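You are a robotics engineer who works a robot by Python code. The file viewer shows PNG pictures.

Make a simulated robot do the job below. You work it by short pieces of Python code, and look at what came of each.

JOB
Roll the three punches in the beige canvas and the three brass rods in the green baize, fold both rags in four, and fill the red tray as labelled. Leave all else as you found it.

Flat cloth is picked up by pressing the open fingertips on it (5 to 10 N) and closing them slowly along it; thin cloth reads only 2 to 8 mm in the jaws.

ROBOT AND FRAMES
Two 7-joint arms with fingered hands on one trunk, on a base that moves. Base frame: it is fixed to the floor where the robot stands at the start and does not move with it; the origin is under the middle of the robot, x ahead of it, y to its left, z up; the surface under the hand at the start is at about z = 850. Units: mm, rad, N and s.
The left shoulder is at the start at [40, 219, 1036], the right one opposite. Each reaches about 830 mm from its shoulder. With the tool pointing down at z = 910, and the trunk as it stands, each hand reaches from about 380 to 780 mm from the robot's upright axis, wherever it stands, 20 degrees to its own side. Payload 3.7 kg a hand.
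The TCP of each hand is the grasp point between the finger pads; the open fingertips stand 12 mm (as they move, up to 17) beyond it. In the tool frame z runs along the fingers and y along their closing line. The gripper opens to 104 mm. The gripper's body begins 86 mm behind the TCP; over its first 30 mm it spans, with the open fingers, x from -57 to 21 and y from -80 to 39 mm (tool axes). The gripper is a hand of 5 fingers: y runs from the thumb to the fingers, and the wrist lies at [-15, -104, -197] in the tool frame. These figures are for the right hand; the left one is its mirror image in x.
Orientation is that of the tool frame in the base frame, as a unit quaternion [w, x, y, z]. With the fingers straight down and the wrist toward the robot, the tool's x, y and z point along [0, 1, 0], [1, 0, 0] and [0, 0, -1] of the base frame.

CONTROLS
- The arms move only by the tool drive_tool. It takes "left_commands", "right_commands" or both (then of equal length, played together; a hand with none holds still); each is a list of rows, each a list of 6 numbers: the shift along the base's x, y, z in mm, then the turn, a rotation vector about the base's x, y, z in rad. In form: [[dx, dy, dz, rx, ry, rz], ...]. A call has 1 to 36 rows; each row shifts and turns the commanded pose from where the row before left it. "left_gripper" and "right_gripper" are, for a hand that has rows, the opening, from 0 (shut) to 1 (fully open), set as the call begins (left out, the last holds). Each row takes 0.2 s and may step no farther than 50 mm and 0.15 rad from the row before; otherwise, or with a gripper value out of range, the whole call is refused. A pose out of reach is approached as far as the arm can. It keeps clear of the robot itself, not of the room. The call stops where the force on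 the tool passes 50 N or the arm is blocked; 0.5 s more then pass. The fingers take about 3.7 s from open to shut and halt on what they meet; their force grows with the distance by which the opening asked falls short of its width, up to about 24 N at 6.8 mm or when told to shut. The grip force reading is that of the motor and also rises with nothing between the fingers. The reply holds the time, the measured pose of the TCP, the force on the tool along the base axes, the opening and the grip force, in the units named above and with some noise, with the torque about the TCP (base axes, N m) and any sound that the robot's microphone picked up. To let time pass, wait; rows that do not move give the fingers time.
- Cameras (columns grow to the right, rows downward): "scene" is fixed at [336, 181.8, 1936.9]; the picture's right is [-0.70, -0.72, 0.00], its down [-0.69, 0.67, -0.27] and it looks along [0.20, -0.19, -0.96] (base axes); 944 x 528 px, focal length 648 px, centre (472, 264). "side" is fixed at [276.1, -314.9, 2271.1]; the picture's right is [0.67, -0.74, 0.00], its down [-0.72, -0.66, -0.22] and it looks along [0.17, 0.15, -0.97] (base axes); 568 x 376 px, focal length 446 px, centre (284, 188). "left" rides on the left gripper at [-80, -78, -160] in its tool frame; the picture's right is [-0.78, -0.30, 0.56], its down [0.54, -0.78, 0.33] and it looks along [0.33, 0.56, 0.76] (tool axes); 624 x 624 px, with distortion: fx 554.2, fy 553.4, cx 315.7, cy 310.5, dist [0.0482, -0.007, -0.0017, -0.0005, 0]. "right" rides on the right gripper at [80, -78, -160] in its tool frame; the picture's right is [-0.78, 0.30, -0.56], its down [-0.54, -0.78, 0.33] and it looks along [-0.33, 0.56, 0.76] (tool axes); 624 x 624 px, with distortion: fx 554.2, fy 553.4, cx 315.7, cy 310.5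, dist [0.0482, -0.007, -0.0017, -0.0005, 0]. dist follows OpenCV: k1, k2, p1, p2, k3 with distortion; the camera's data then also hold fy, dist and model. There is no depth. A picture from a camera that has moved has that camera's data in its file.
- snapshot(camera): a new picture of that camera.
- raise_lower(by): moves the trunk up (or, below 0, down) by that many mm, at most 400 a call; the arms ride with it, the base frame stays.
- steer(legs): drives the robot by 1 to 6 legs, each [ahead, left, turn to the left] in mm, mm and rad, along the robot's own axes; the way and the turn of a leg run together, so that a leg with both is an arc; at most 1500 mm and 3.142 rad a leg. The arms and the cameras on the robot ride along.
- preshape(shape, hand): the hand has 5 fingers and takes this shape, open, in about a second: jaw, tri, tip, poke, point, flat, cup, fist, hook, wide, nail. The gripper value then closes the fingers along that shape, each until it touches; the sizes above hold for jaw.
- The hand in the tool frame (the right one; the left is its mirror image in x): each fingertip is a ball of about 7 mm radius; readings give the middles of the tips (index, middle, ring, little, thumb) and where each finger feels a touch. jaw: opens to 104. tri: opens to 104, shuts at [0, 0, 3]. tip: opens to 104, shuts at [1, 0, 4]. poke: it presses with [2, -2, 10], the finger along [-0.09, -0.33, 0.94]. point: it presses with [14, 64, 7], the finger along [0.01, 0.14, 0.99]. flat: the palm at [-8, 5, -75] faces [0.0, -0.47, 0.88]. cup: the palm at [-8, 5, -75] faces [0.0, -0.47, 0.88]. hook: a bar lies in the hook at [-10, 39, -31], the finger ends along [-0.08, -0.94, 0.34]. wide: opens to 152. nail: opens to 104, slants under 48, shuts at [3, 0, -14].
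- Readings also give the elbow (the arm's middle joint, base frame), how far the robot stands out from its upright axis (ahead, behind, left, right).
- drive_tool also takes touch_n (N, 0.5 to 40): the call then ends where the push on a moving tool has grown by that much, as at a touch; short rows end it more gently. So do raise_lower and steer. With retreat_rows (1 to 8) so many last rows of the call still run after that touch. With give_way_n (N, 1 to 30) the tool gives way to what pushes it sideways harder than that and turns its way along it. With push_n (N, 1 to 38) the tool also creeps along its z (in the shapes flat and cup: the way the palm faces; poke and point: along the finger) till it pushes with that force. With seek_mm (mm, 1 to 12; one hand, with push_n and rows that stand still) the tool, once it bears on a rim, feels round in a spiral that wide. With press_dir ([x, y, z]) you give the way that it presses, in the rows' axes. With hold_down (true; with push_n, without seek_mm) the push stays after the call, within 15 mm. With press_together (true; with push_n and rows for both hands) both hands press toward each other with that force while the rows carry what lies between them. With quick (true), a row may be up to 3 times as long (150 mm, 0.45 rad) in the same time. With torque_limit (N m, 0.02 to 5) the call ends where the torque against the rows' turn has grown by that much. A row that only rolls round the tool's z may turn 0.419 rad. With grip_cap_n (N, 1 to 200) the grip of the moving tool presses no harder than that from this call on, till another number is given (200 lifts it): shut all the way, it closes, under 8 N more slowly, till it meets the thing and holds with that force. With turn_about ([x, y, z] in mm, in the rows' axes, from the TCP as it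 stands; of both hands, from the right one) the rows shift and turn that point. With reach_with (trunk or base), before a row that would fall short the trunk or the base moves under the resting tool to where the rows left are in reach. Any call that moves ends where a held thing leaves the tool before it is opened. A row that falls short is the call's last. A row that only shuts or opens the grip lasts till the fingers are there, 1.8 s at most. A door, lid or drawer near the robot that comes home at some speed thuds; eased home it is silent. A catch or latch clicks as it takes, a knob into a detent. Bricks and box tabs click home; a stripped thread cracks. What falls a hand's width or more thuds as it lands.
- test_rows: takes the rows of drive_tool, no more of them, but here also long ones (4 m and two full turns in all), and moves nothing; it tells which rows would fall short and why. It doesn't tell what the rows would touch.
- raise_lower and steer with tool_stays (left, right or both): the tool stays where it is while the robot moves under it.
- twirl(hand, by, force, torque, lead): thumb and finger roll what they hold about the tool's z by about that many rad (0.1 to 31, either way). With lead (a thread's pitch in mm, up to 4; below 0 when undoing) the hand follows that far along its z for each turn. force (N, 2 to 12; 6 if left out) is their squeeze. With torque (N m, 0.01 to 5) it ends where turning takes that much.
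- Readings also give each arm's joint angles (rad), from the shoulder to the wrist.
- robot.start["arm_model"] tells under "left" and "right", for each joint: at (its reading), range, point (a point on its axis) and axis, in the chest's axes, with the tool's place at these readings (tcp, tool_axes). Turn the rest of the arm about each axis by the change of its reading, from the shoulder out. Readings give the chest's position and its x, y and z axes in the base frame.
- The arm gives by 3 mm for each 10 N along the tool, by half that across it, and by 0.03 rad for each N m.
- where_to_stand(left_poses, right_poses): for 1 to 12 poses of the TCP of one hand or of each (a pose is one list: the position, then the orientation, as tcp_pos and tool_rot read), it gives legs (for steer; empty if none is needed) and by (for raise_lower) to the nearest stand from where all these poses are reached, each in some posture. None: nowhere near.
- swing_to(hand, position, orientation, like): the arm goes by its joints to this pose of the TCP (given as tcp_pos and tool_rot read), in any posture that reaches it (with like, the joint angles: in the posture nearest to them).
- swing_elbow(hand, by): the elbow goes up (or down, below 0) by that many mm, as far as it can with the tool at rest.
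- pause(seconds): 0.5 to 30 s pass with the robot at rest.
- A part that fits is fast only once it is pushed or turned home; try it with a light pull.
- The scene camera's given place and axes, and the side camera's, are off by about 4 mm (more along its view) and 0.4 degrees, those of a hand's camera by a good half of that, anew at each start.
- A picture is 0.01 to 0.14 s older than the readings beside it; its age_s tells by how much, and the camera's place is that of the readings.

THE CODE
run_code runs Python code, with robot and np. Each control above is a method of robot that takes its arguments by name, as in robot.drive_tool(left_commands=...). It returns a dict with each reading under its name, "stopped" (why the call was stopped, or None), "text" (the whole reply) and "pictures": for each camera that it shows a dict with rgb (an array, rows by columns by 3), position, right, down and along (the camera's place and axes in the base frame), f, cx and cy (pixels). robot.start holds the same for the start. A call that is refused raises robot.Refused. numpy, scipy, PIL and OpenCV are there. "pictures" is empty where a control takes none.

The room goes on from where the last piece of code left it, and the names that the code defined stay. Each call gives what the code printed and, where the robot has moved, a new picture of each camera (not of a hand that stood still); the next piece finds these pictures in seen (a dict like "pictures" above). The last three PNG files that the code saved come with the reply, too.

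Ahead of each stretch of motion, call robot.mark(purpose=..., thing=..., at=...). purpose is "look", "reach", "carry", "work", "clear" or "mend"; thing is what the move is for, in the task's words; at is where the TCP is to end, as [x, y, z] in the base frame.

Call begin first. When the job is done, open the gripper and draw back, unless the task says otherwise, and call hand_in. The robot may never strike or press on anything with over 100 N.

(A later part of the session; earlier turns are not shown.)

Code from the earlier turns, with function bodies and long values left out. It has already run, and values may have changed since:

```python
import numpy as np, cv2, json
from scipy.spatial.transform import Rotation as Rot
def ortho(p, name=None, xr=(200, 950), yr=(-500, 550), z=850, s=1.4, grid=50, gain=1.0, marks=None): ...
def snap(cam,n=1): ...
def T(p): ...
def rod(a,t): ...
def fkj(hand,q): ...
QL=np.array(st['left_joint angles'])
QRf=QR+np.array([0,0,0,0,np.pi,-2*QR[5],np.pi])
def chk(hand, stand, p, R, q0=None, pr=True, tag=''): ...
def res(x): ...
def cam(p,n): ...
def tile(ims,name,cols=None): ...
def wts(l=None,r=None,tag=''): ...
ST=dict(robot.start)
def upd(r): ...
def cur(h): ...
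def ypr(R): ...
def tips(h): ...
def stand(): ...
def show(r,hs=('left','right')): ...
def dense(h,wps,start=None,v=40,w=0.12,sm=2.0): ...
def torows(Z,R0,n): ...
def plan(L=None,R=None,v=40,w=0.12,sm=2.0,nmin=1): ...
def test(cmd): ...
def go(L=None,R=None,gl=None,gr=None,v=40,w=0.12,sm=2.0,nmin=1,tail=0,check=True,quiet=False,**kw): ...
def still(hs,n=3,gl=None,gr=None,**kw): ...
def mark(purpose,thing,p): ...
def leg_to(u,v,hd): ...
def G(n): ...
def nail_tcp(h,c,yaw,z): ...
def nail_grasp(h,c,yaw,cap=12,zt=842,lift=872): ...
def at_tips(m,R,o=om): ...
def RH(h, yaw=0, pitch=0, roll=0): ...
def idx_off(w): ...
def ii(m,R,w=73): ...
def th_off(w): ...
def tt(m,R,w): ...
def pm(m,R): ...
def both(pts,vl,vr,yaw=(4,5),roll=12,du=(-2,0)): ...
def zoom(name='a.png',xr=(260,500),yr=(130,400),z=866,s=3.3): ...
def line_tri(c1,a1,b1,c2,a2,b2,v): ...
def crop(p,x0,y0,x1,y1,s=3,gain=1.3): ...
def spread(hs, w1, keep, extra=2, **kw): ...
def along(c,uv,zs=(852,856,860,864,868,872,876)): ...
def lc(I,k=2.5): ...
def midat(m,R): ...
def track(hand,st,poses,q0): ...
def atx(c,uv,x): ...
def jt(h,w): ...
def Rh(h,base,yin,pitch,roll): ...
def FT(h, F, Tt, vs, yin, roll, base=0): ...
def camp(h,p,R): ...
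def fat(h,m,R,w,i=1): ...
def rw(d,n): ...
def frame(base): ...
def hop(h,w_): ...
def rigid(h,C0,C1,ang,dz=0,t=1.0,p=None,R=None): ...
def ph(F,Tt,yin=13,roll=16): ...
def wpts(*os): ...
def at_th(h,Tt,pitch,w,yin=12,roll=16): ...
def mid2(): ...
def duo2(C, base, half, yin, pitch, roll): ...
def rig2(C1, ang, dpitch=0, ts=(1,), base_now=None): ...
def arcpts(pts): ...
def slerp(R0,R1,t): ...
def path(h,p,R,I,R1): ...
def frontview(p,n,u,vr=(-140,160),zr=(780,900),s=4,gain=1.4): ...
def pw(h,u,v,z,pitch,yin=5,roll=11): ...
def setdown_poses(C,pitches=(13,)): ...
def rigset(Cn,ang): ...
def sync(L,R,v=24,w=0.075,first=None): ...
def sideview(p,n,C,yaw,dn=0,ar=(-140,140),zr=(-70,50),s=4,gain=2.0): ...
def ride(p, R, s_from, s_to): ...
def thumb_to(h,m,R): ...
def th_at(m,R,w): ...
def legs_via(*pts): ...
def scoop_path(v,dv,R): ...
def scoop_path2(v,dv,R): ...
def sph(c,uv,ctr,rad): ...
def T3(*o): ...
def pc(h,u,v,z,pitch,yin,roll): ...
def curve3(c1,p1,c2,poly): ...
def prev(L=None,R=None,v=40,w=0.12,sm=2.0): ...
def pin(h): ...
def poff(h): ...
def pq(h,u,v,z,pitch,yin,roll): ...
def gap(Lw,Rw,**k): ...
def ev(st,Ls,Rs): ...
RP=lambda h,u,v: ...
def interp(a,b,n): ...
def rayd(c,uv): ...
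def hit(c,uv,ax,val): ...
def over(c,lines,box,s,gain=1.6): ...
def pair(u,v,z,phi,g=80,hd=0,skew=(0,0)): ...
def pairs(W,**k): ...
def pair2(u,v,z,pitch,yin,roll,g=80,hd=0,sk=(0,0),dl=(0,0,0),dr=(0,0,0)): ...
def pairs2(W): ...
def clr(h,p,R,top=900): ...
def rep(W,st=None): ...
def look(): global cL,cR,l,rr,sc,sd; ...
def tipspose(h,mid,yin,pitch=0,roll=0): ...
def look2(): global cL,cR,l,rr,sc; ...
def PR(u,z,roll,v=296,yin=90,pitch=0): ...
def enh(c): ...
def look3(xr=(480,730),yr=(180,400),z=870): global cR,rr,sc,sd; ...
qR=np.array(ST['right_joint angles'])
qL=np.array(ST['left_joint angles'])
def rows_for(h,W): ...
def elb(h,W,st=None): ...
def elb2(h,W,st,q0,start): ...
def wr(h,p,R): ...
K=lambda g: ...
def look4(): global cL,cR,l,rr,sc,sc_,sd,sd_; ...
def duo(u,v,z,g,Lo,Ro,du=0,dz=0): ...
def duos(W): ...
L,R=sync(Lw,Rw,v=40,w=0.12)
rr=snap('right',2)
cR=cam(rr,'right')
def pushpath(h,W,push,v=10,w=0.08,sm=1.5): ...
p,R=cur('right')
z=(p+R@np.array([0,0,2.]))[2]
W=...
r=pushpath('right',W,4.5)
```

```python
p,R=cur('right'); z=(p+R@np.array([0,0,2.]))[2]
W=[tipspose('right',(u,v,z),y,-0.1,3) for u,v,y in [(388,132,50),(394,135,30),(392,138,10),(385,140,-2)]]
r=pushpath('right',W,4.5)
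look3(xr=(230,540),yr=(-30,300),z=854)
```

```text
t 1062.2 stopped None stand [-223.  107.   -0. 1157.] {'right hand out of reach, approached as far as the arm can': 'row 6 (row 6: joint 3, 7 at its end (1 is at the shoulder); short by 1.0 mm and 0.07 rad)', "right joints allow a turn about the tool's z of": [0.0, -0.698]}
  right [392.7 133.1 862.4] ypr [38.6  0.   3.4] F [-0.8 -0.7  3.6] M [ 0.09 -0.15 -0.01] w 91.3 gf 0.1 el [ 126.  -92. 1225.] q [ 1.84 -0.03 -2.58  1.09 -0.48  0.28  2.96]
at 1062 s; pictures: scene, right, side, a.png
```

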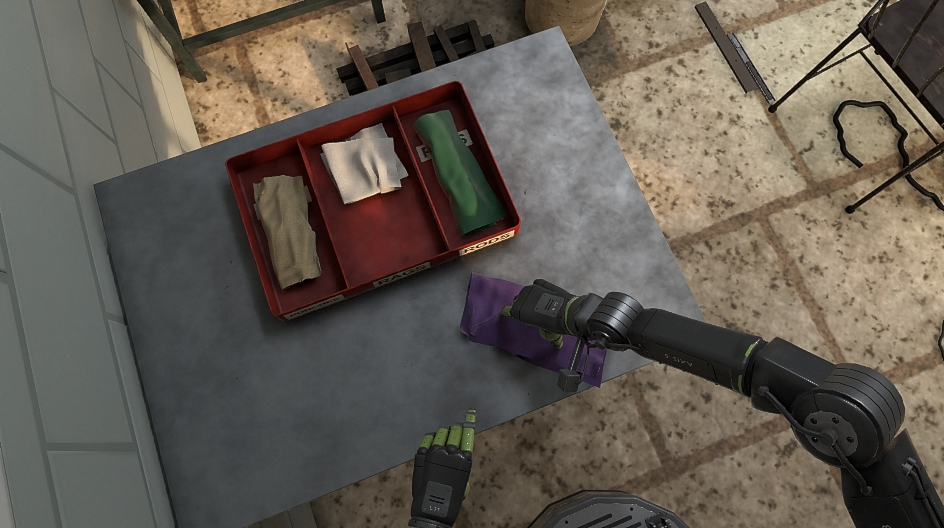

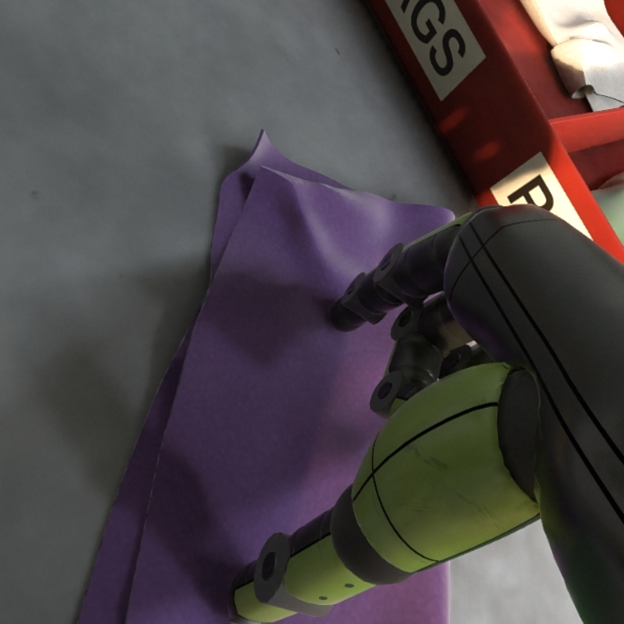

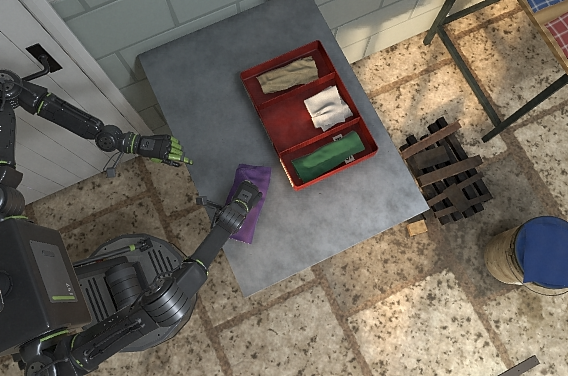

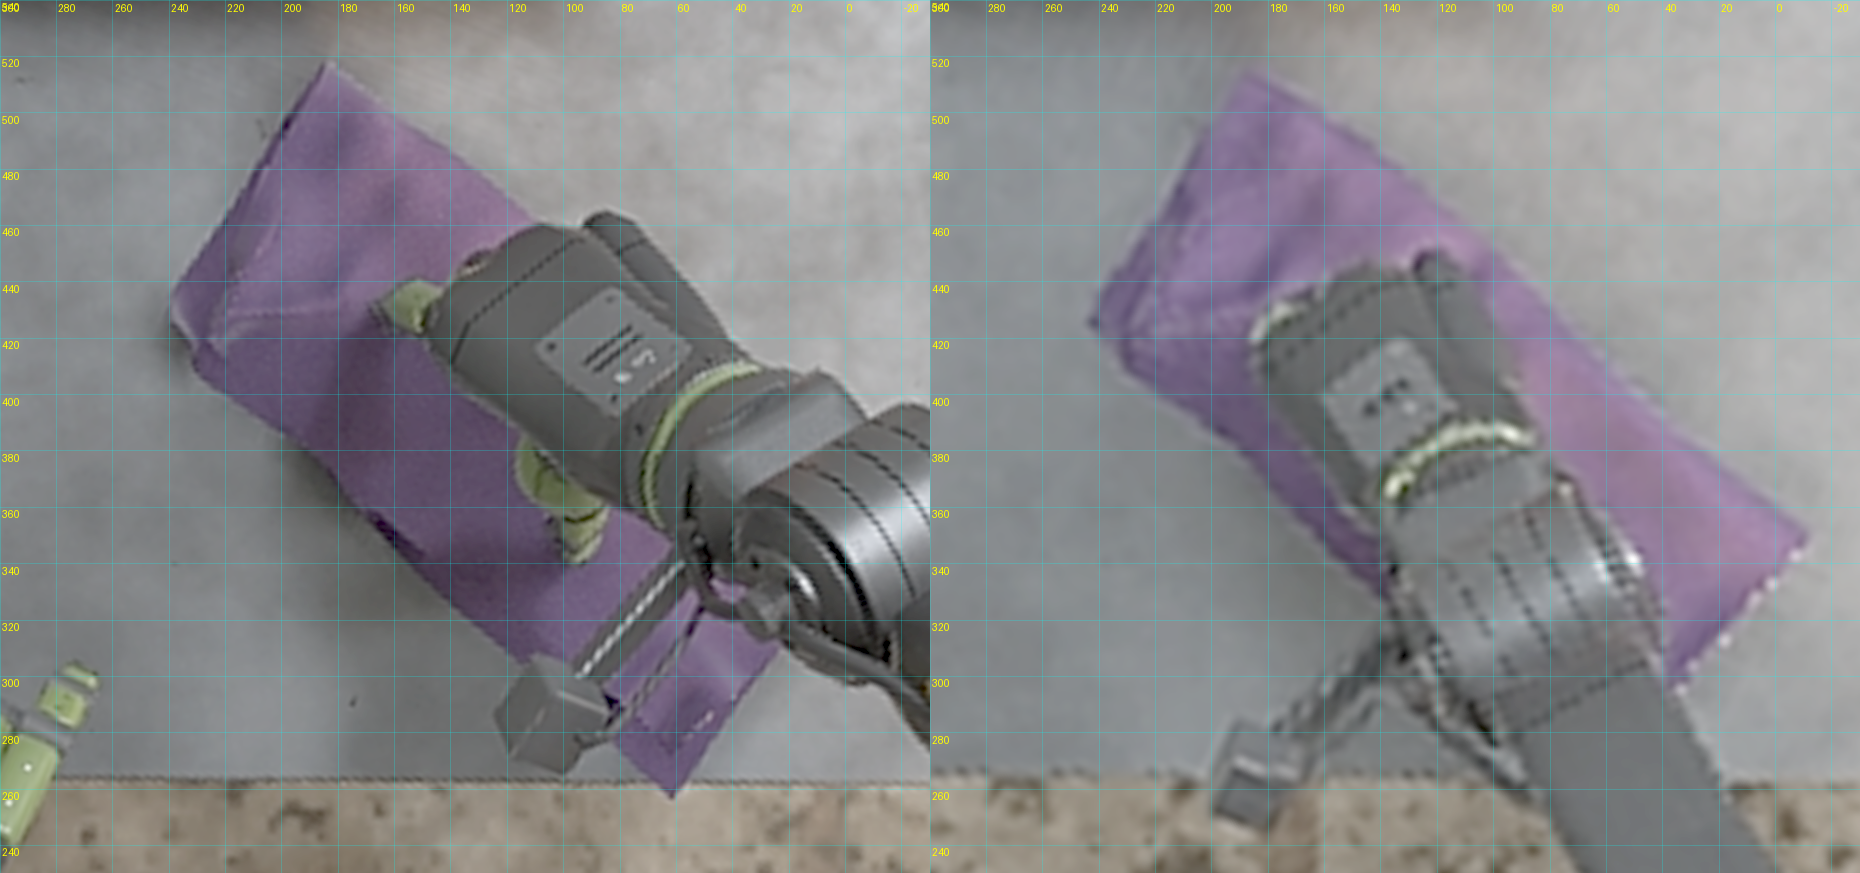

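```python
def swivel(h,q,dz_sign,steps=60):
    q=np.array(q,float); P0,R0,_,_=fkj(h,q); out=[]
    for k in range(steps):
        P,Rc,pts,axs=fkj(h,q)
        J=np.vstack([np.cross(axs,P-pts).T/300.,axs.T]); n=np.linalg.svd(J)[2][-1]
        dz=fkj(h,q+0.01*n)[2][3][2]-pts[3][2]
        if k==0: sg=np.sign(dz)*dz_sign; npv=n*sg
        else: npv=n*np.sign(n@npv)
        q=q+0.06*npv
        for _ in range(3):
            P,Rc,pts,axs=fkj(h,q); J=np.vstack([np.cross(axs,P-pts).T/300.,axs.T])
            q=q+np.linalg.pinv(J)@np.r_[(P0-P)/300.,Rot.from_matrix(R0@Rc.T).as_rotvec()]
        out.append((q.copy(),pts[3]+np.array([stand()[0],stand()[1],stand()[3]])))
    return out
for q,e in swivel('right',ST['right_joint angles'],-1)[::5]: print(np.round(q,2),np.round(e))
```

```text
[ 1.83 -0.02 -2.57  1.09 -0.53  0.28  2.99] [ 125.  -96. 1225.]
[ 1.8   0.02 -2.48  1.09 -0.76  0.31  3.15] [ 127. -107. 1217.]
[ 1.76  0.07 -2.36  1.09 -0.99  0.37  3.28] [ 129. -121. 1205.]
[ 1.7   0.12 -2.22  1.09 -1.21  0.44  3.38] [ 130. -135. 1188.]
[ 1.63  0.17 -2.05  1.09 -1.41  0.54  3.43] [ 130. -149. 1167.]
[ 1.53  0.21 -1.86  1.09 -1.59  0.64  3.44] [ 129. -159. 1141.]
[ 1.43  0.23 -1.66  1.09 -1.75  0.75  3.42] [ 125. -165. 1112.]
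[ 1.32  0.23 -1.46  1.09 -1.9   0.86  3.39] [ 119. -165. 1083.]
[ 1.22  0.21 -1.25  1.09 -2.05  0.97  3.33] [ 112. -158. 1055.]
[ 1.12  0.16 -1.04  1.09 -2.19  1.07  3.26] [ 103. -146. 1029.]
[ 1.03  0.1  -0.84  1.09 -2.34  1.16  3.17] [  94. -128. 1006.]
[ 0.95  0.02 -0.65  1.09 -2.49  1.24  3.08] [  83. -105.  987.]
at 1062 s; pictures: none, as the robot has not moved
```

```python
p,R=cur('right'); z=(p+R@np.array([0,0,2.]))[2]; print(z)
W=[tipspose('right',(392,133,874),40,0,3),tipspose('right',(390,126,880),62,0,3),tipspose('right',(388,119,872),86,-0.3,3),tipspose('right',(388,119,863),88,-0.3,3)]
Wt=[tipspose('right',(u,v,z),y,pt,3) for u,v,y,pt in [(390,122,80,-0.25),(392,128,60,0.05),(388,133,48,0.25),(384,136,41,0.4)]]
print(robot.test_rows(right_commands=rows_for('right',W+Wt))['text'].split('\n')[0])
r=go(R=W,v=12,w=0.14,sm=1.2)
r=upd(robot.drive_tool(right_commands=[[0.]*6]*5,push_n=5,press_dir=[0,0,-1])); show(r,('right',))
print(tips('right')[[0,4]])
```

```text
860.4036010767218
every row is in reach
t 1065.3 stopped None stand [-223.  107.   -0. 1156.] {"right joints allow a turn about the tool's z of": [0.698, 0.0]}
  right [386.2 119.8 864.3] ypr [87.4 -0.4  2.7] F [-0.3 -0.7  0.6] M [ 0.04 -0.07 -0.04] w 95.2 gf 0.0 el [ 130.  -77. 1120.] q [ 1.48 -0.05 -1.95  0.35 -0.6   1.18  1.82]
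t 1066.8 stopped None stand [-223.  107.   -0. 1156.] {'left_mean force': [-0.7, -0.49, -1.45], 'right_mean force': [-0.33, -0.38, 2.83], "right joints allow a turn about the tool's z of": [0.698, 0.0]}
  right [386.  120.2 860.5] ypr [87.3 -0.4  2.7] F [0.  0.4 5. ] M [-0.   -0.1  -0.03] w 93.8 gf 0.0 el [ 129.  -73. 1116.] q [ 1.46 -0.06 -1.95  0.32 -0.6   1.18  1.8 ]
[[388.77862797 174.86631187 856.73533464]
 [383.03722874  64.52491052 858.67220918]]
at 1067 s; pictures: scene, right, side
```

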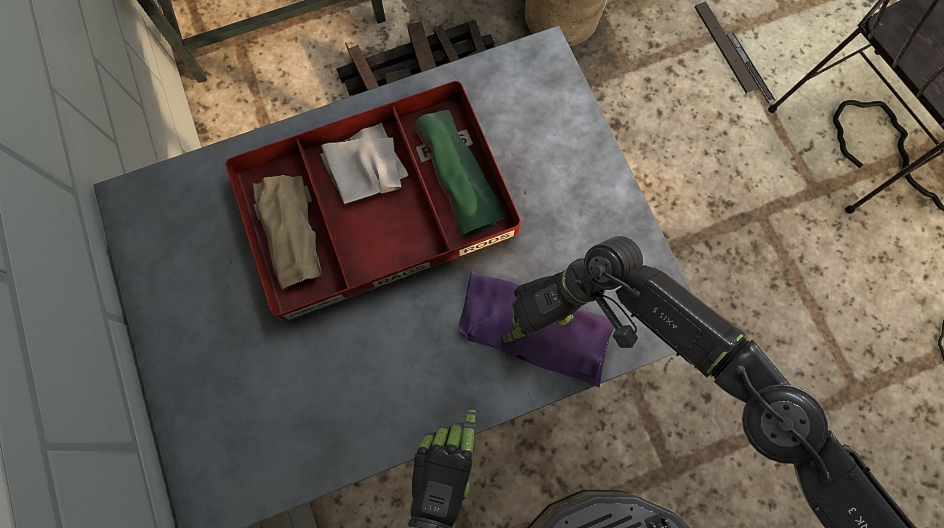

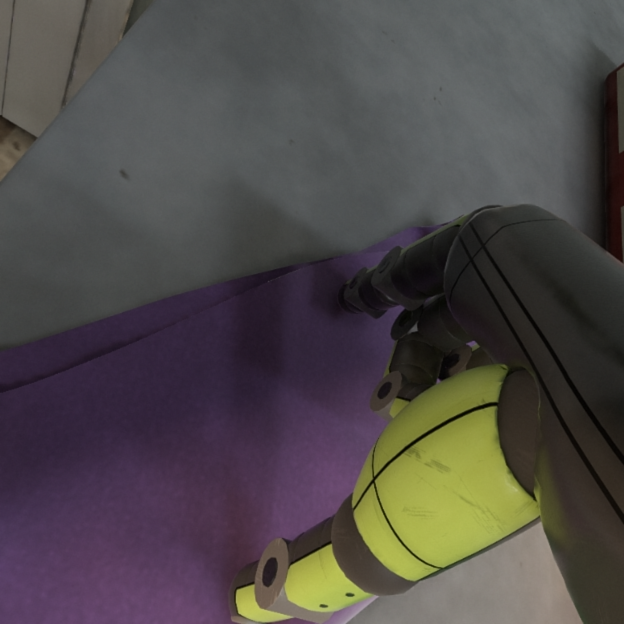

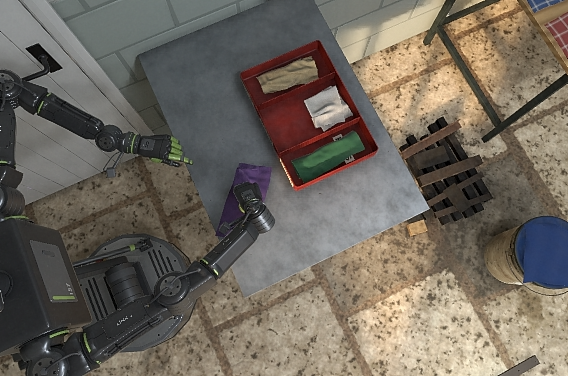

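```python
p,R=cur('right'); z=(p+R@np.array([0,0,2.]))[2]
Wt=[tipspose('right',(u,v,z),y,pt,3) for u,v,y,pt in [(387,122,80,-0.25),(389,126,64,0.1)]]
r=pushpath('right',Wt,5)
M=T(ST['right_moment'])-np.array([0.0,-0.07,0]); F=T(ST['right_force'])[2]-0.6; a=np.radians(64)
rl=1000*(M[0]*np.sin(a)-M[1]*np.cos(a))/F; print('load offset toward index',rl)
dp=float(np.clip(rl/110,-0.4,0.4))
p,R=cur('right'); z=(p+R@np.array([0,0,2.]))[2]
Wt=[tipspose('right',(u,v,z),y,pt+dp,3) for u,v,y,pt in [(388,131,52,0.25),(384,135,41,0.4)]]
r=pushpath('right',Wt,5)
look3(xr=(220,540),yr=(-30,300),z=854)
```

```text
t 1068.7 stopped None stand [-223.  107.   -0. 1156.] {"right joints allow a turn about the tool's z of": [0.349, -0.349]}
  right [388.7 126.  860.7] ypr [64.3  0.2  2.7] F [-0.5 -0.6  5.2] M [-0.04 -0.07  0.  ] w 92.0 gf 0.0 el [ 132. -134. 1157.] q [ 1.6   0.13 -2.1   0.86 -0.68  0.68  2.38]
load offset toward index -7.2617670665346665
t 1070.5 stopped None stand [-223.  107.   -0. 1156.] {"right joints allow a turn about the tool's z of": [0.0, -0.698]}
  right [383.9 135.1 860.5] ypr [41.  -0.2  3.2] F [-0.5 -0.7  4.5] M [-0.   -0.04  0.03] w 92.4 gf 0.0 el [ 128. -103. 1221.] q [ 1.82  0.02 -2.51  1.13 -0.65  0.29  3.03]
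at 1071 s; pictures: scene, right, side, a.png
```

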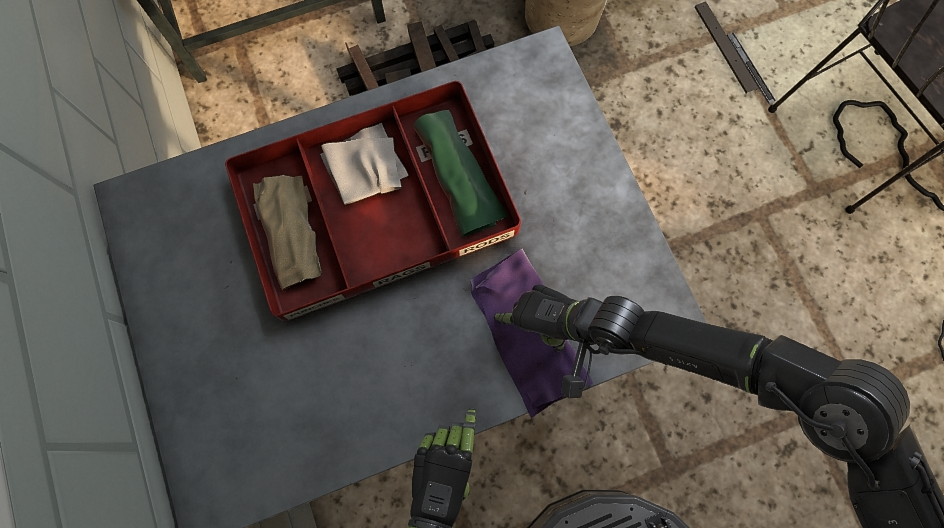

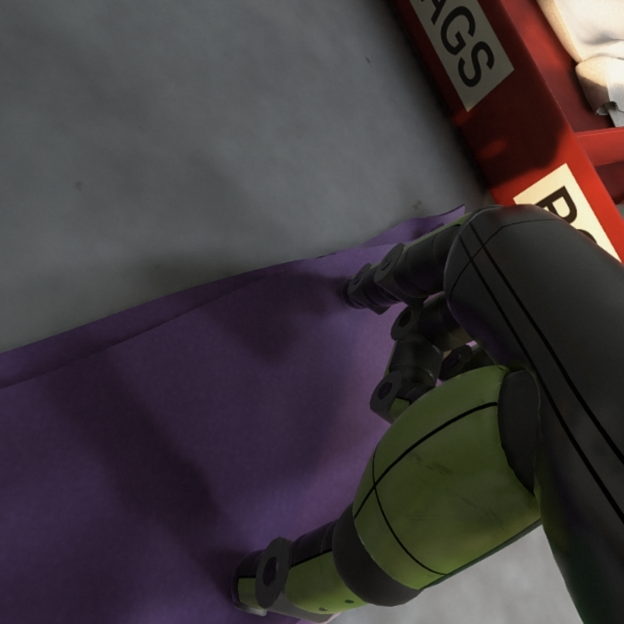

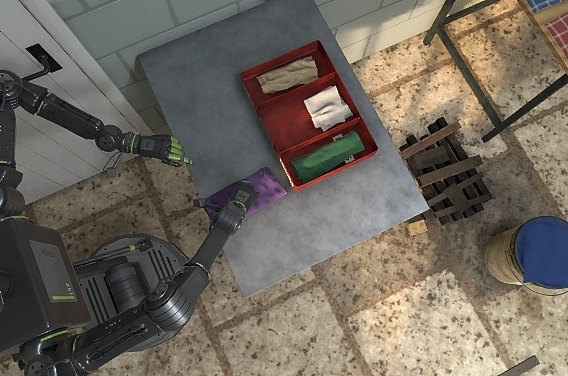

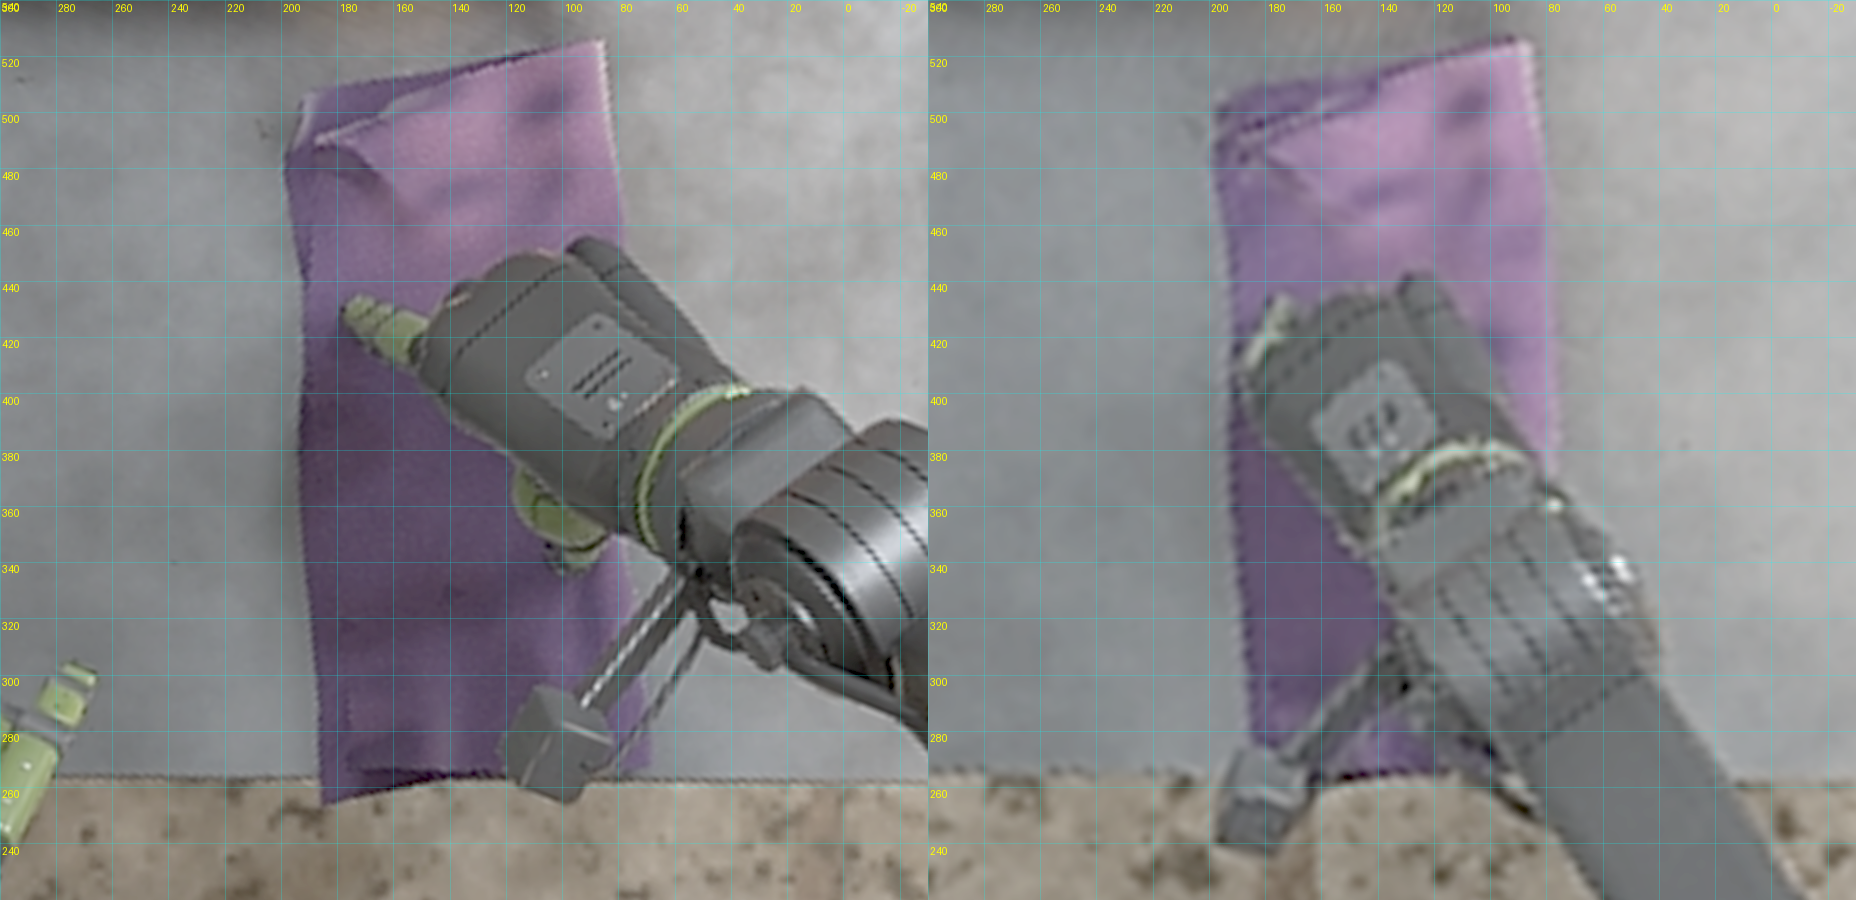

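```python
p,R=cur('right'); z=(p+R@np.array([0,0,2.]))[2]
Wt=[tipspose('right',(358,137,z),41.5,0.1,3)]
print(robot.test_rows(right_commands=rows_for('right',Wt))['text'].split('\n')[0])
r=pushpath('right',Wt,4.5,v=8)
look3(xr=(210,530),yr=(-30,300),z=854)
l=snap('left',2); cL=cam(l,'left'); crop(l,0,0,624,624,1.5,1.8).save('b.png')
print(qL,qR,QL,QRf)
```

```text
right hand would fall short: row 1 (row 1: joint 3, 7 at its end (1 is at the shoulder); short by 10.0 mm and 0.017 rad; another posture of the arm reaches the last pose; with reach_with the robot looks for a place from which the rows are in reach)
t 1071.8 stopped None stand [-223.  107.   -0. 1156.] {'right hand out of reach, approached as far as the arm can': 'row 4 (row 4: joint 3, 7 at its end (1 is at the shoulder); short by 6.0 mm and 0.0 rad)', "right joints allow a turn about the tool's z of": [0.0, -0.873]}
  right [368.3 136.3 860.7] ypr [41.7  0.3  3.3] F [ 0.7 -0.2  4.8] M [-0.13  0.09  0.  ] w 91.0 gf 0.1 el [ 124. -103. 1236.] q [ 1.87  0.01 -2.56  1.22 -0.6   0.22  3.02]
[ 1.133  0.539 -0.682  1.456  0.869 -1.216  0.192] [ 0.569  0.391 -1.082  2.246 -2.836  1.23   2.686] [ 1.386  0.677 -0.824  1.73   0.979 -1.778  0.738] [ 1.501       0.654      -1.009       1.602       1.01559265 -1.655
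  0.76659265]
at 1072 s; pictures: scene, right, side, a.png, b.png
```

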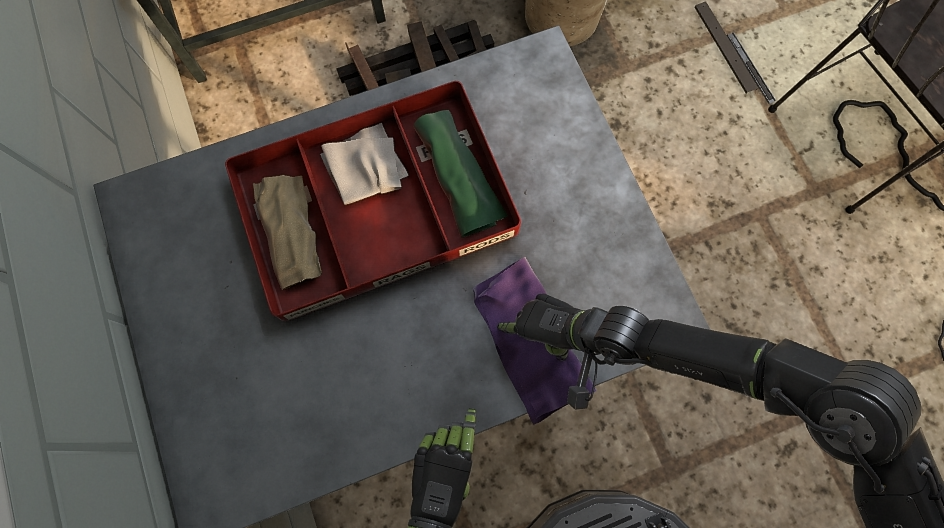

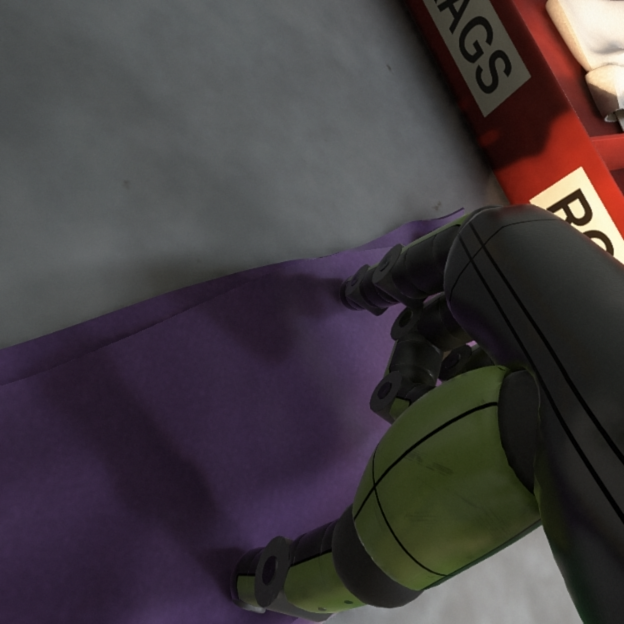

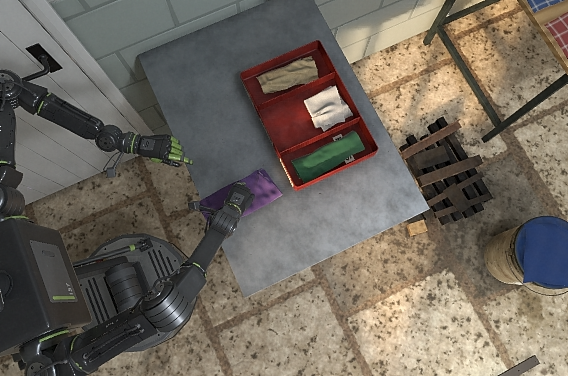

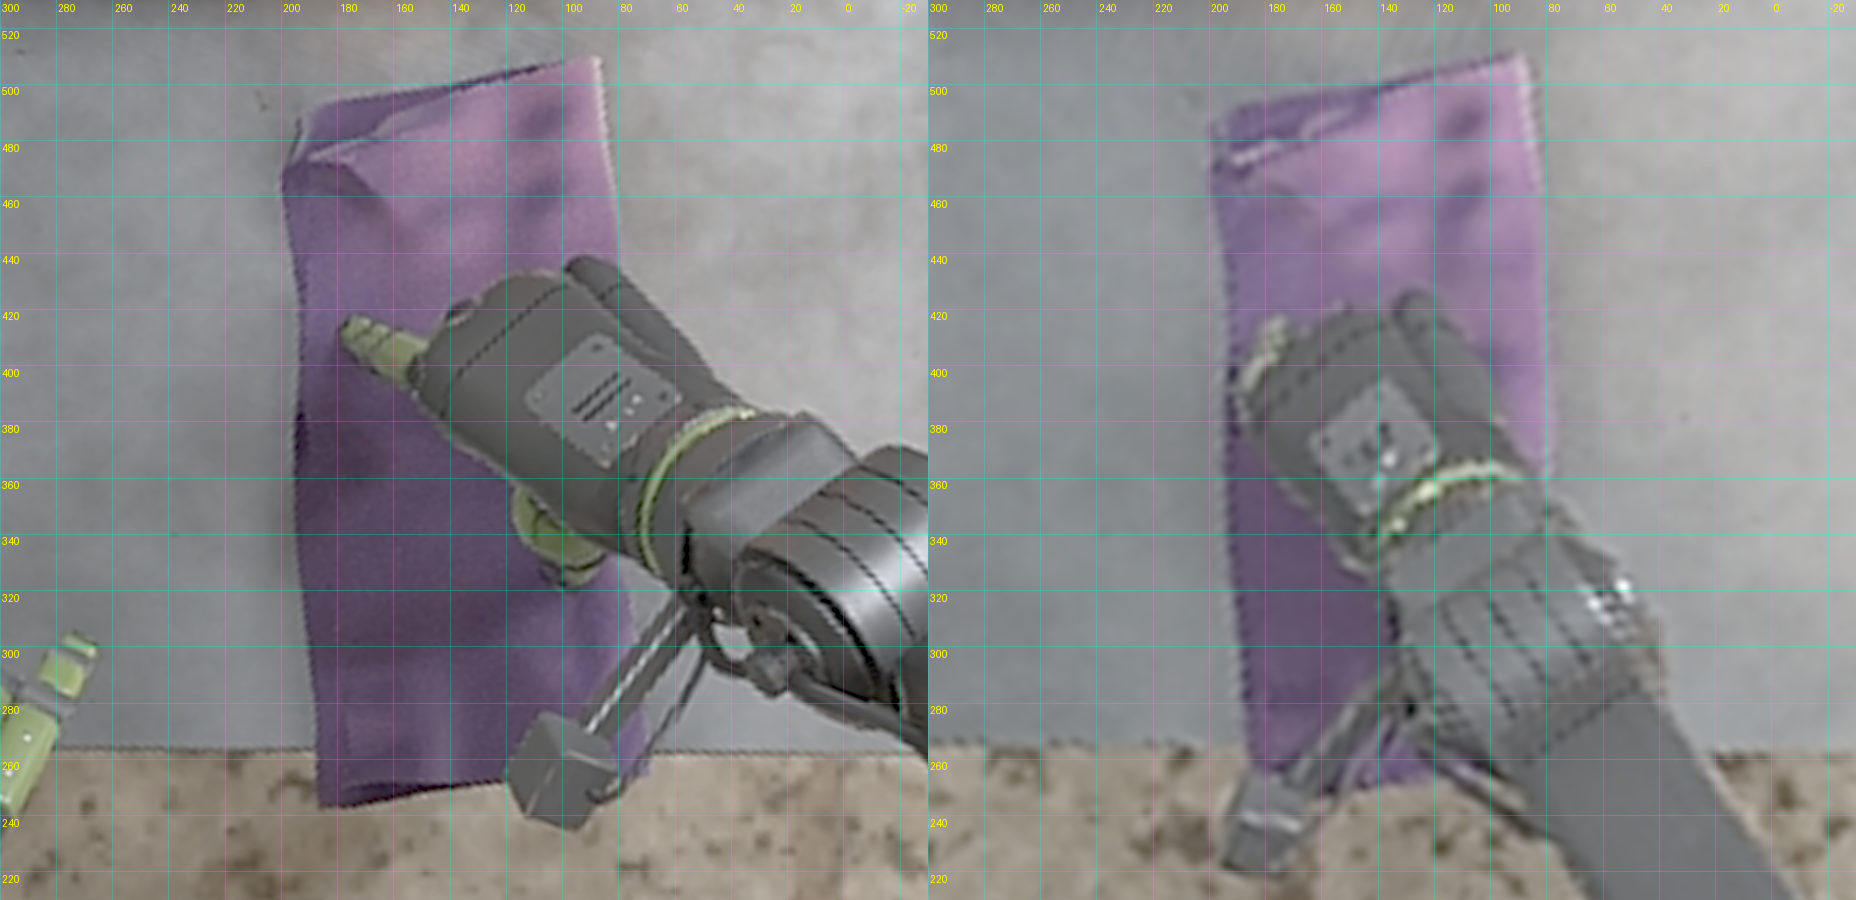

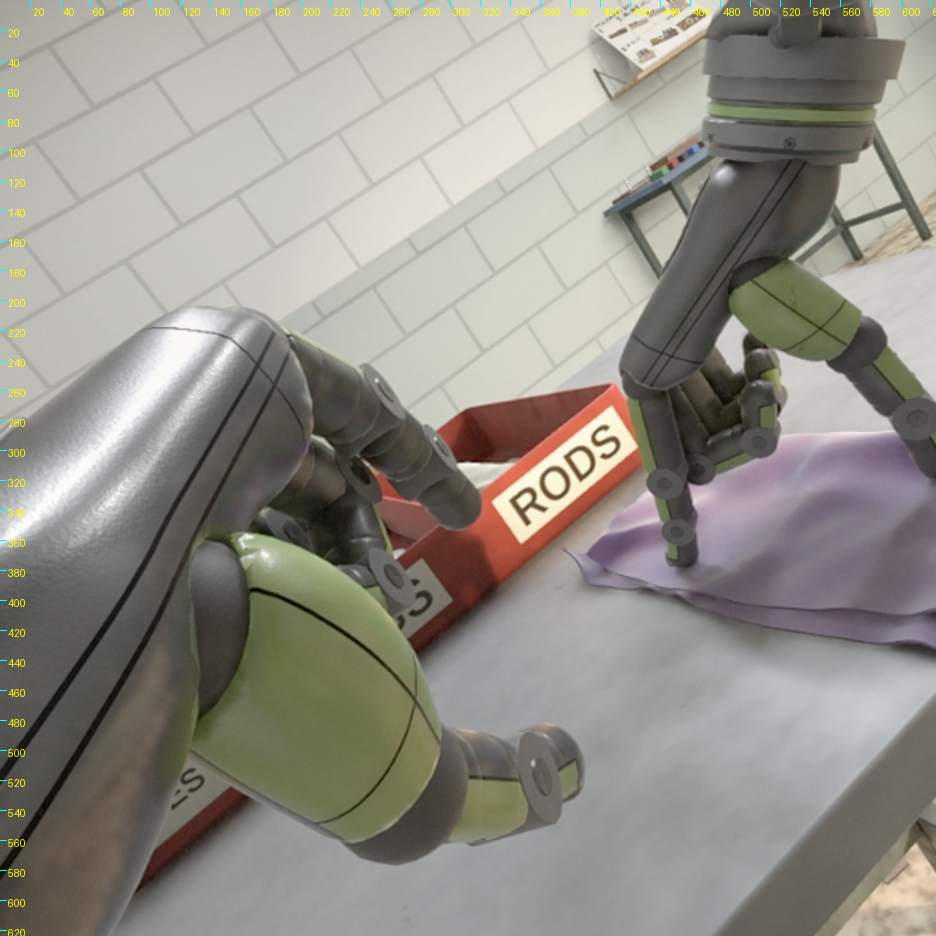

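```python
p,R=cur('right'); c=p+R@np.array([0,0,2.]); print(c)
for dv,yaw,roll in [(0,41.7,-4),(0,41.7,10),(-12,41.7,3),(12,41.7,3),(0,41.7,-10)]:
    Wt=[tipspose('right',(c[0]-12,c[1]+dv,c[2]),yaw,0.1,roll)]
    print(dv,yaw,roll,robot.test_rows(right_commands=rows_for('right',Wt))['text'].split('\n')[0][:140])
```

```text
[368.24760836 136.36009385 858.70338125]
0 41.7 -4 right hand would fall short: row 1 (row 1: joint 3, 7 at its end (1 is at the shoulder); short by 14.0 mm and 0.14 rad; another posture of t
0 41.7 10 every row is in reach
-12 41.7 3 right hand would fall short: row 1 (row 1: joint 3, 7 at its end (1 is at the shoulder); short by 10.0 mm and 0.017 rad; another posture of 
12 41.7 3 right hand would fall short: row 1 (row 1: joint 3, 7 at its end (1 is at the shoulder); short by 18.0 mm and 0.017 rad; another posture of 
0 41.7 -10 right hand would fall short: row 1 (row 1: joint 3, 7 at its end (1 is at the shoulder); short by 14.0 mm and 0.244 rad; another posture of
at 1072 s; pictures: scene, side
```

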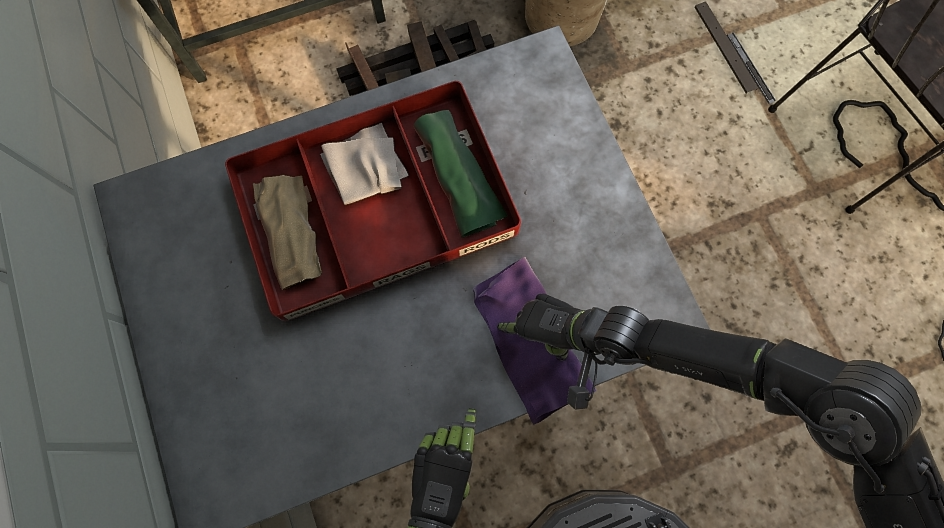

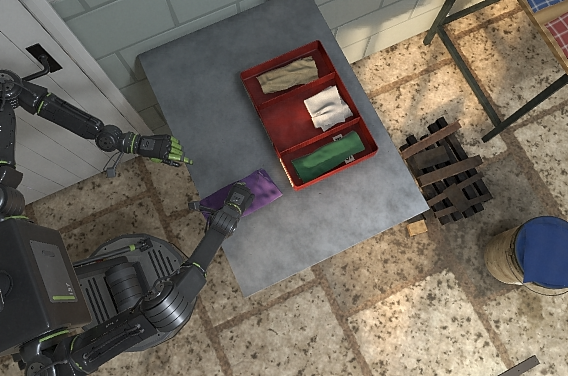

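```python
Wt=[tipspose('right',(c[0]-13,c[1],c[2]),38.7,0.3,13)]
t=robot.test_rows(right_commands=rows_for('right',Wt))['text'].split('\n')[0][:140]; print(t)
if 'short' not in t: r=pushpath('right',Wt,4.5,v=5,w=0.06)
look3(xr=(210,530),yr=(-30,300),z=854)
```

```text
every row is in reach
t 1073.3 stopped None stand [-223.  107.   -0. 1156.] {"right joints allow a turn about the tool's z of": [0.0, -0.873]}
  right [354.9 135.9 860.2] ypr [38.3 -0.1 12.3] F [ 0.4 -0.6  4.5] M [-0.06 -0.01 -0.02] w 90.3 gf 0.0 el [ 127. -133. 1221.] q [ 1.82  0.11 -2.45  1.24 -0.55  0.26  3.  ]
at 1073 s; pictures: scene, right, side, a.png
```

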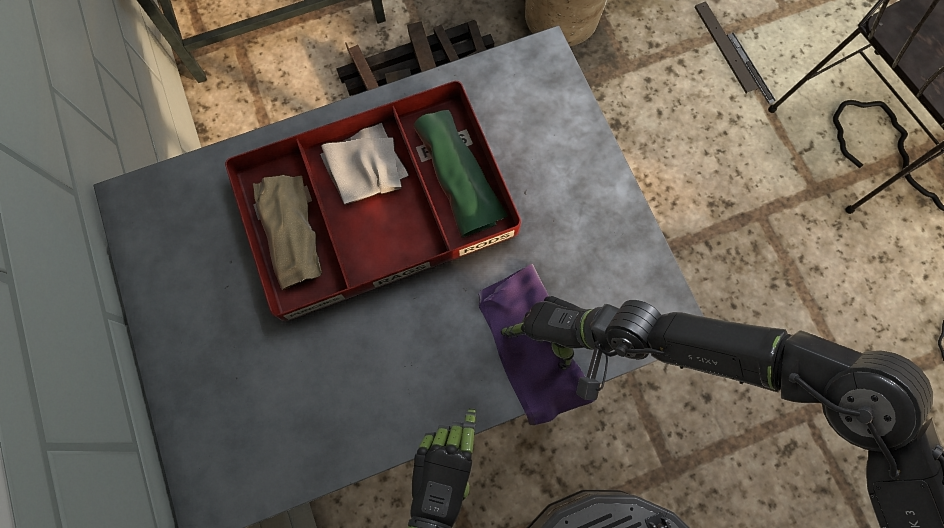

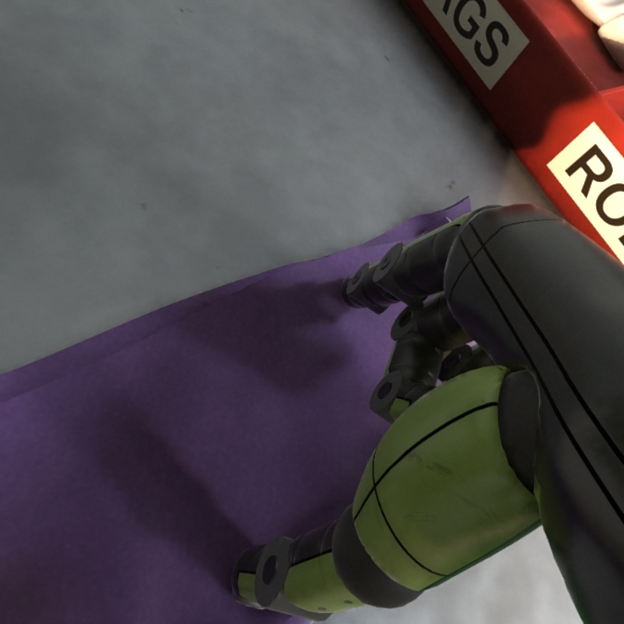

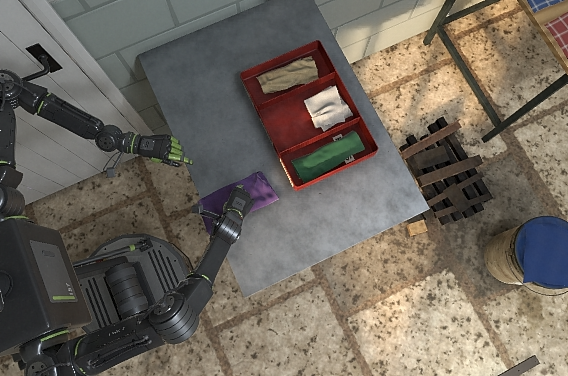

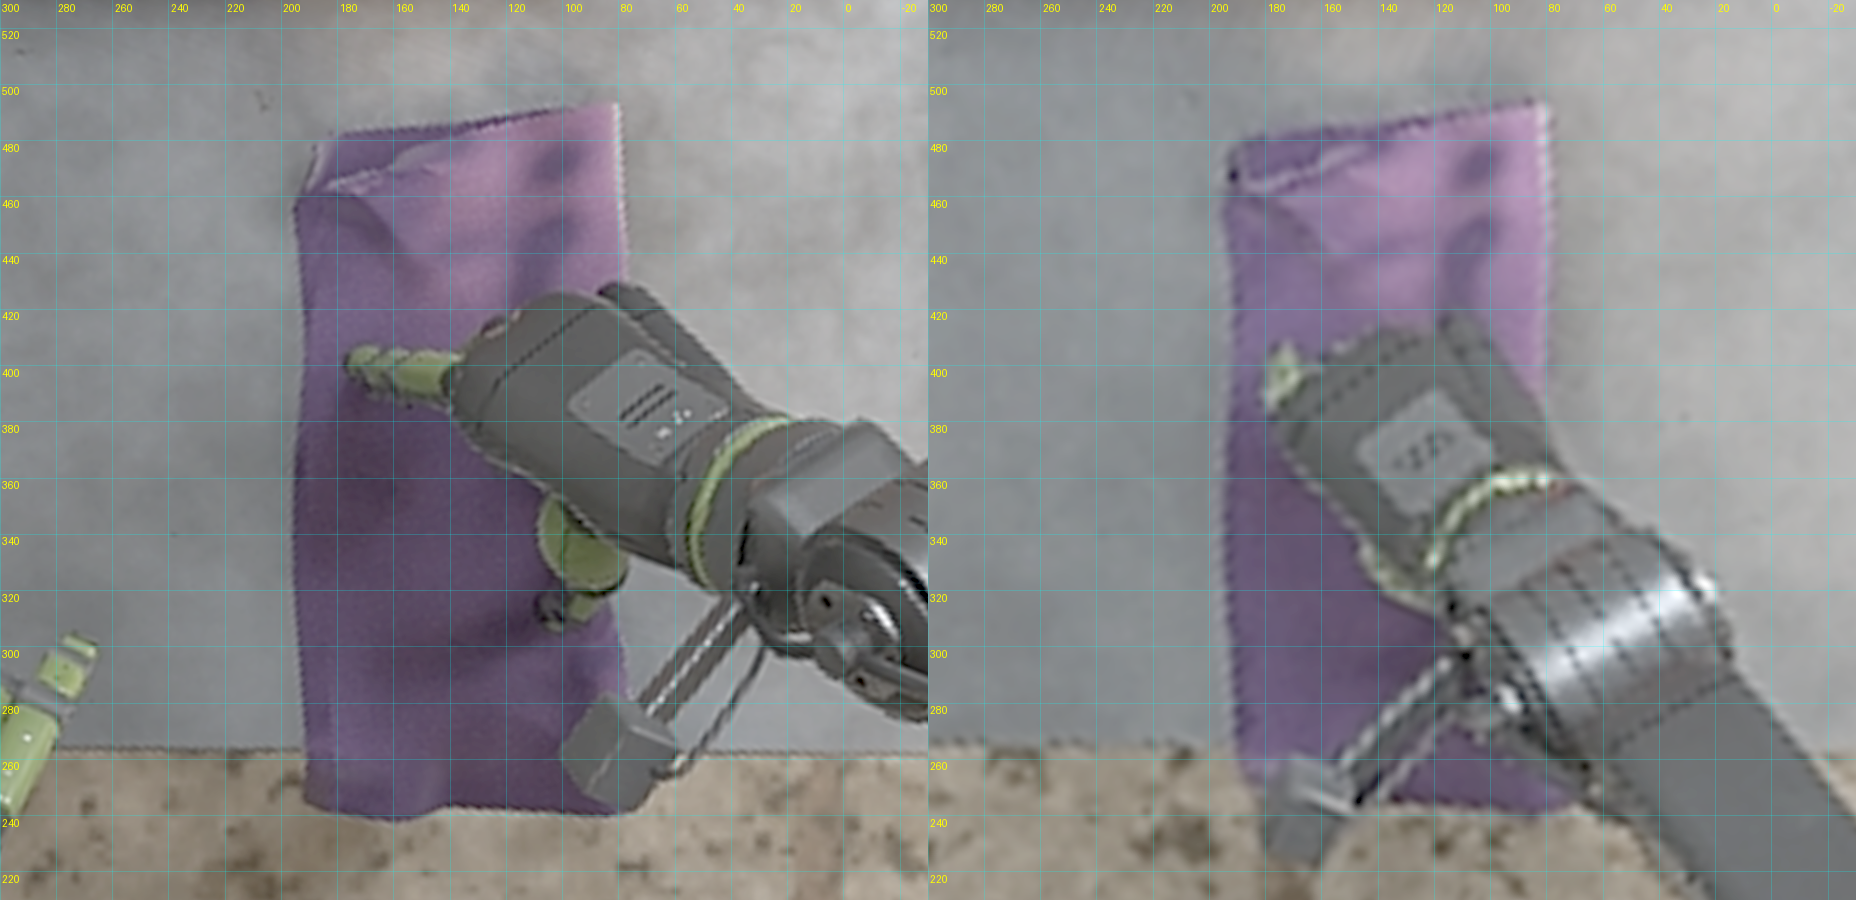

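```python
vL,vR=172,90
RLs=RH('left',22,55,10); RRs=RH('right',22,55,10)
Kd=dict(g=80,dl=(0,-13,-6),dr=(0,10,0))
seqA={'left':[th_at((215,vL+8,850),RLs,60),th_at((226,vL+4,815),RLs,60),th_at((252,vL-4,815),RLs,60),th_at((252,vL,848),RLs,0)],
      'right':[th_at((215,vR-8,850),RRs,60),th_at((226,vR-4,815),RRs,60),th_at((252,vR+4,815),RRs,60),th_at((252,vR,848),RRs,0)]}
Lq,Rq=pairs2([(275,131,900,50,23,11,80),(310,133,1000,35,25,14,80),(345,138,1090,22,26,16,Kd),(370,142,1150,15,26,17,Kd)])
seqA['left']+=Lq; seqA['right']+=Rq
Lt,Rt=pairs2([(638,303,1150,15,26,17,Kd),(712,303,1110,14,26,17,Kd),(680,303,1064,14,26,17,Kd),(614,303,1033,14,26,17,Kd),(574,303,960,14,26,17,Kd),(640,303,885,14,26,17,Kd)])
seqB={'left':Lt,'right':Rt}
def interp(P,n=6):
    out=[]
    for a,b in zip(P[:-1],P[1:]):
        for t in np.linspace(0,1,n,endpoint=False):
            out.append((a[0]*(1-t)+b[0]*t,Rot.from_rotvec(t*Rot.from_matrix(b[1]@a[1].T).as_rotvec()).as_matrix()@a[1]))
    return out+[P[-1][:2]]
sA=np.array(stand()); sB=np.array([45,268,0,sA[3]])
cands={}
for h in ('left','right'):
    seen_=[]
    for q0 in ([0.0,0.5,0.0,1.8,1.0,-0.6,0.0],[0.4,0.5,-0.4,1.8,0.5,-0.6,0.5],[0.7,0.6,-0.9,1.9,-0.3,-0.8,1.4],[-0.4,0.8,0.5,2.0,1.3,-0.6,0.1],[0.3,0.4,-0.3,1.8,-0.8,-0.6,1.2],[0.3,0.4,-0.3,1.8,2.3,0.6,-1.9],[1.0,0.8,-1.4,2.0,-0.6,-0.9,1.9]):
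        q,ep,er,mg,el=chk(h,sA,*seqA[h][0],q0=np.array(q0),pr=False)
        trA=track(h,sA,interp(seqA[h]),q); trB=track(h,sB,interp(seqB[h]),trA[-1][3])
        EB=np.array([t[2] for t in trB]); EA=np.array([t[2] for t in trA])
        print(h,np.round(q,2),'el',np.round(el),'| A err %.0f mg %.2f minq6 %.2f'%(max(t[0] for t in trA),min(t[1] for t in trA),min(abs(t[3][5]) for t in trA)),'elA',np.round(EA[-1]),'| B err %.0f mg %.2f'%(max(t[0] for t in trB),min(t[1] for t in trB)),'vmax',EB[:,1].max().round(),'zmin',EB[:,2].min().round(),'u',EB[:,0].min().round(),np.round(trB[-1][3],2))
        cands.setdefault(h,[]).append(q)
```

```text
Traceback (most recent call last):
  File "code427", line 16, in <module>
    sA=np.array(stand()); sB=np.array([45,268,0,sA[3]])
                ~~~~~^^
  File "code11", line 14, in stand
    x,y,hd=ST['robot x, y, heading']; s=T([x,y,0]); return (s[0],s[1],np.degrees(hd-TH),ST['chest position'][2])
                                        ~^^^^^^^^^
  File "code3", line 12, in T
    def T(p): return np.asarray(p,float)@Rt        # base -> bench
                     ~~~~~~~~~~~~~~~~~~~^~~
ValueError: setting an array element with a sequence. The requested array has an inhomogeneous shape after 3 dimensions. The detected shape was (6, 2, 3) + inhomogeneous part.
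at 1073 s; pictures: none, as the robot has not moved
```

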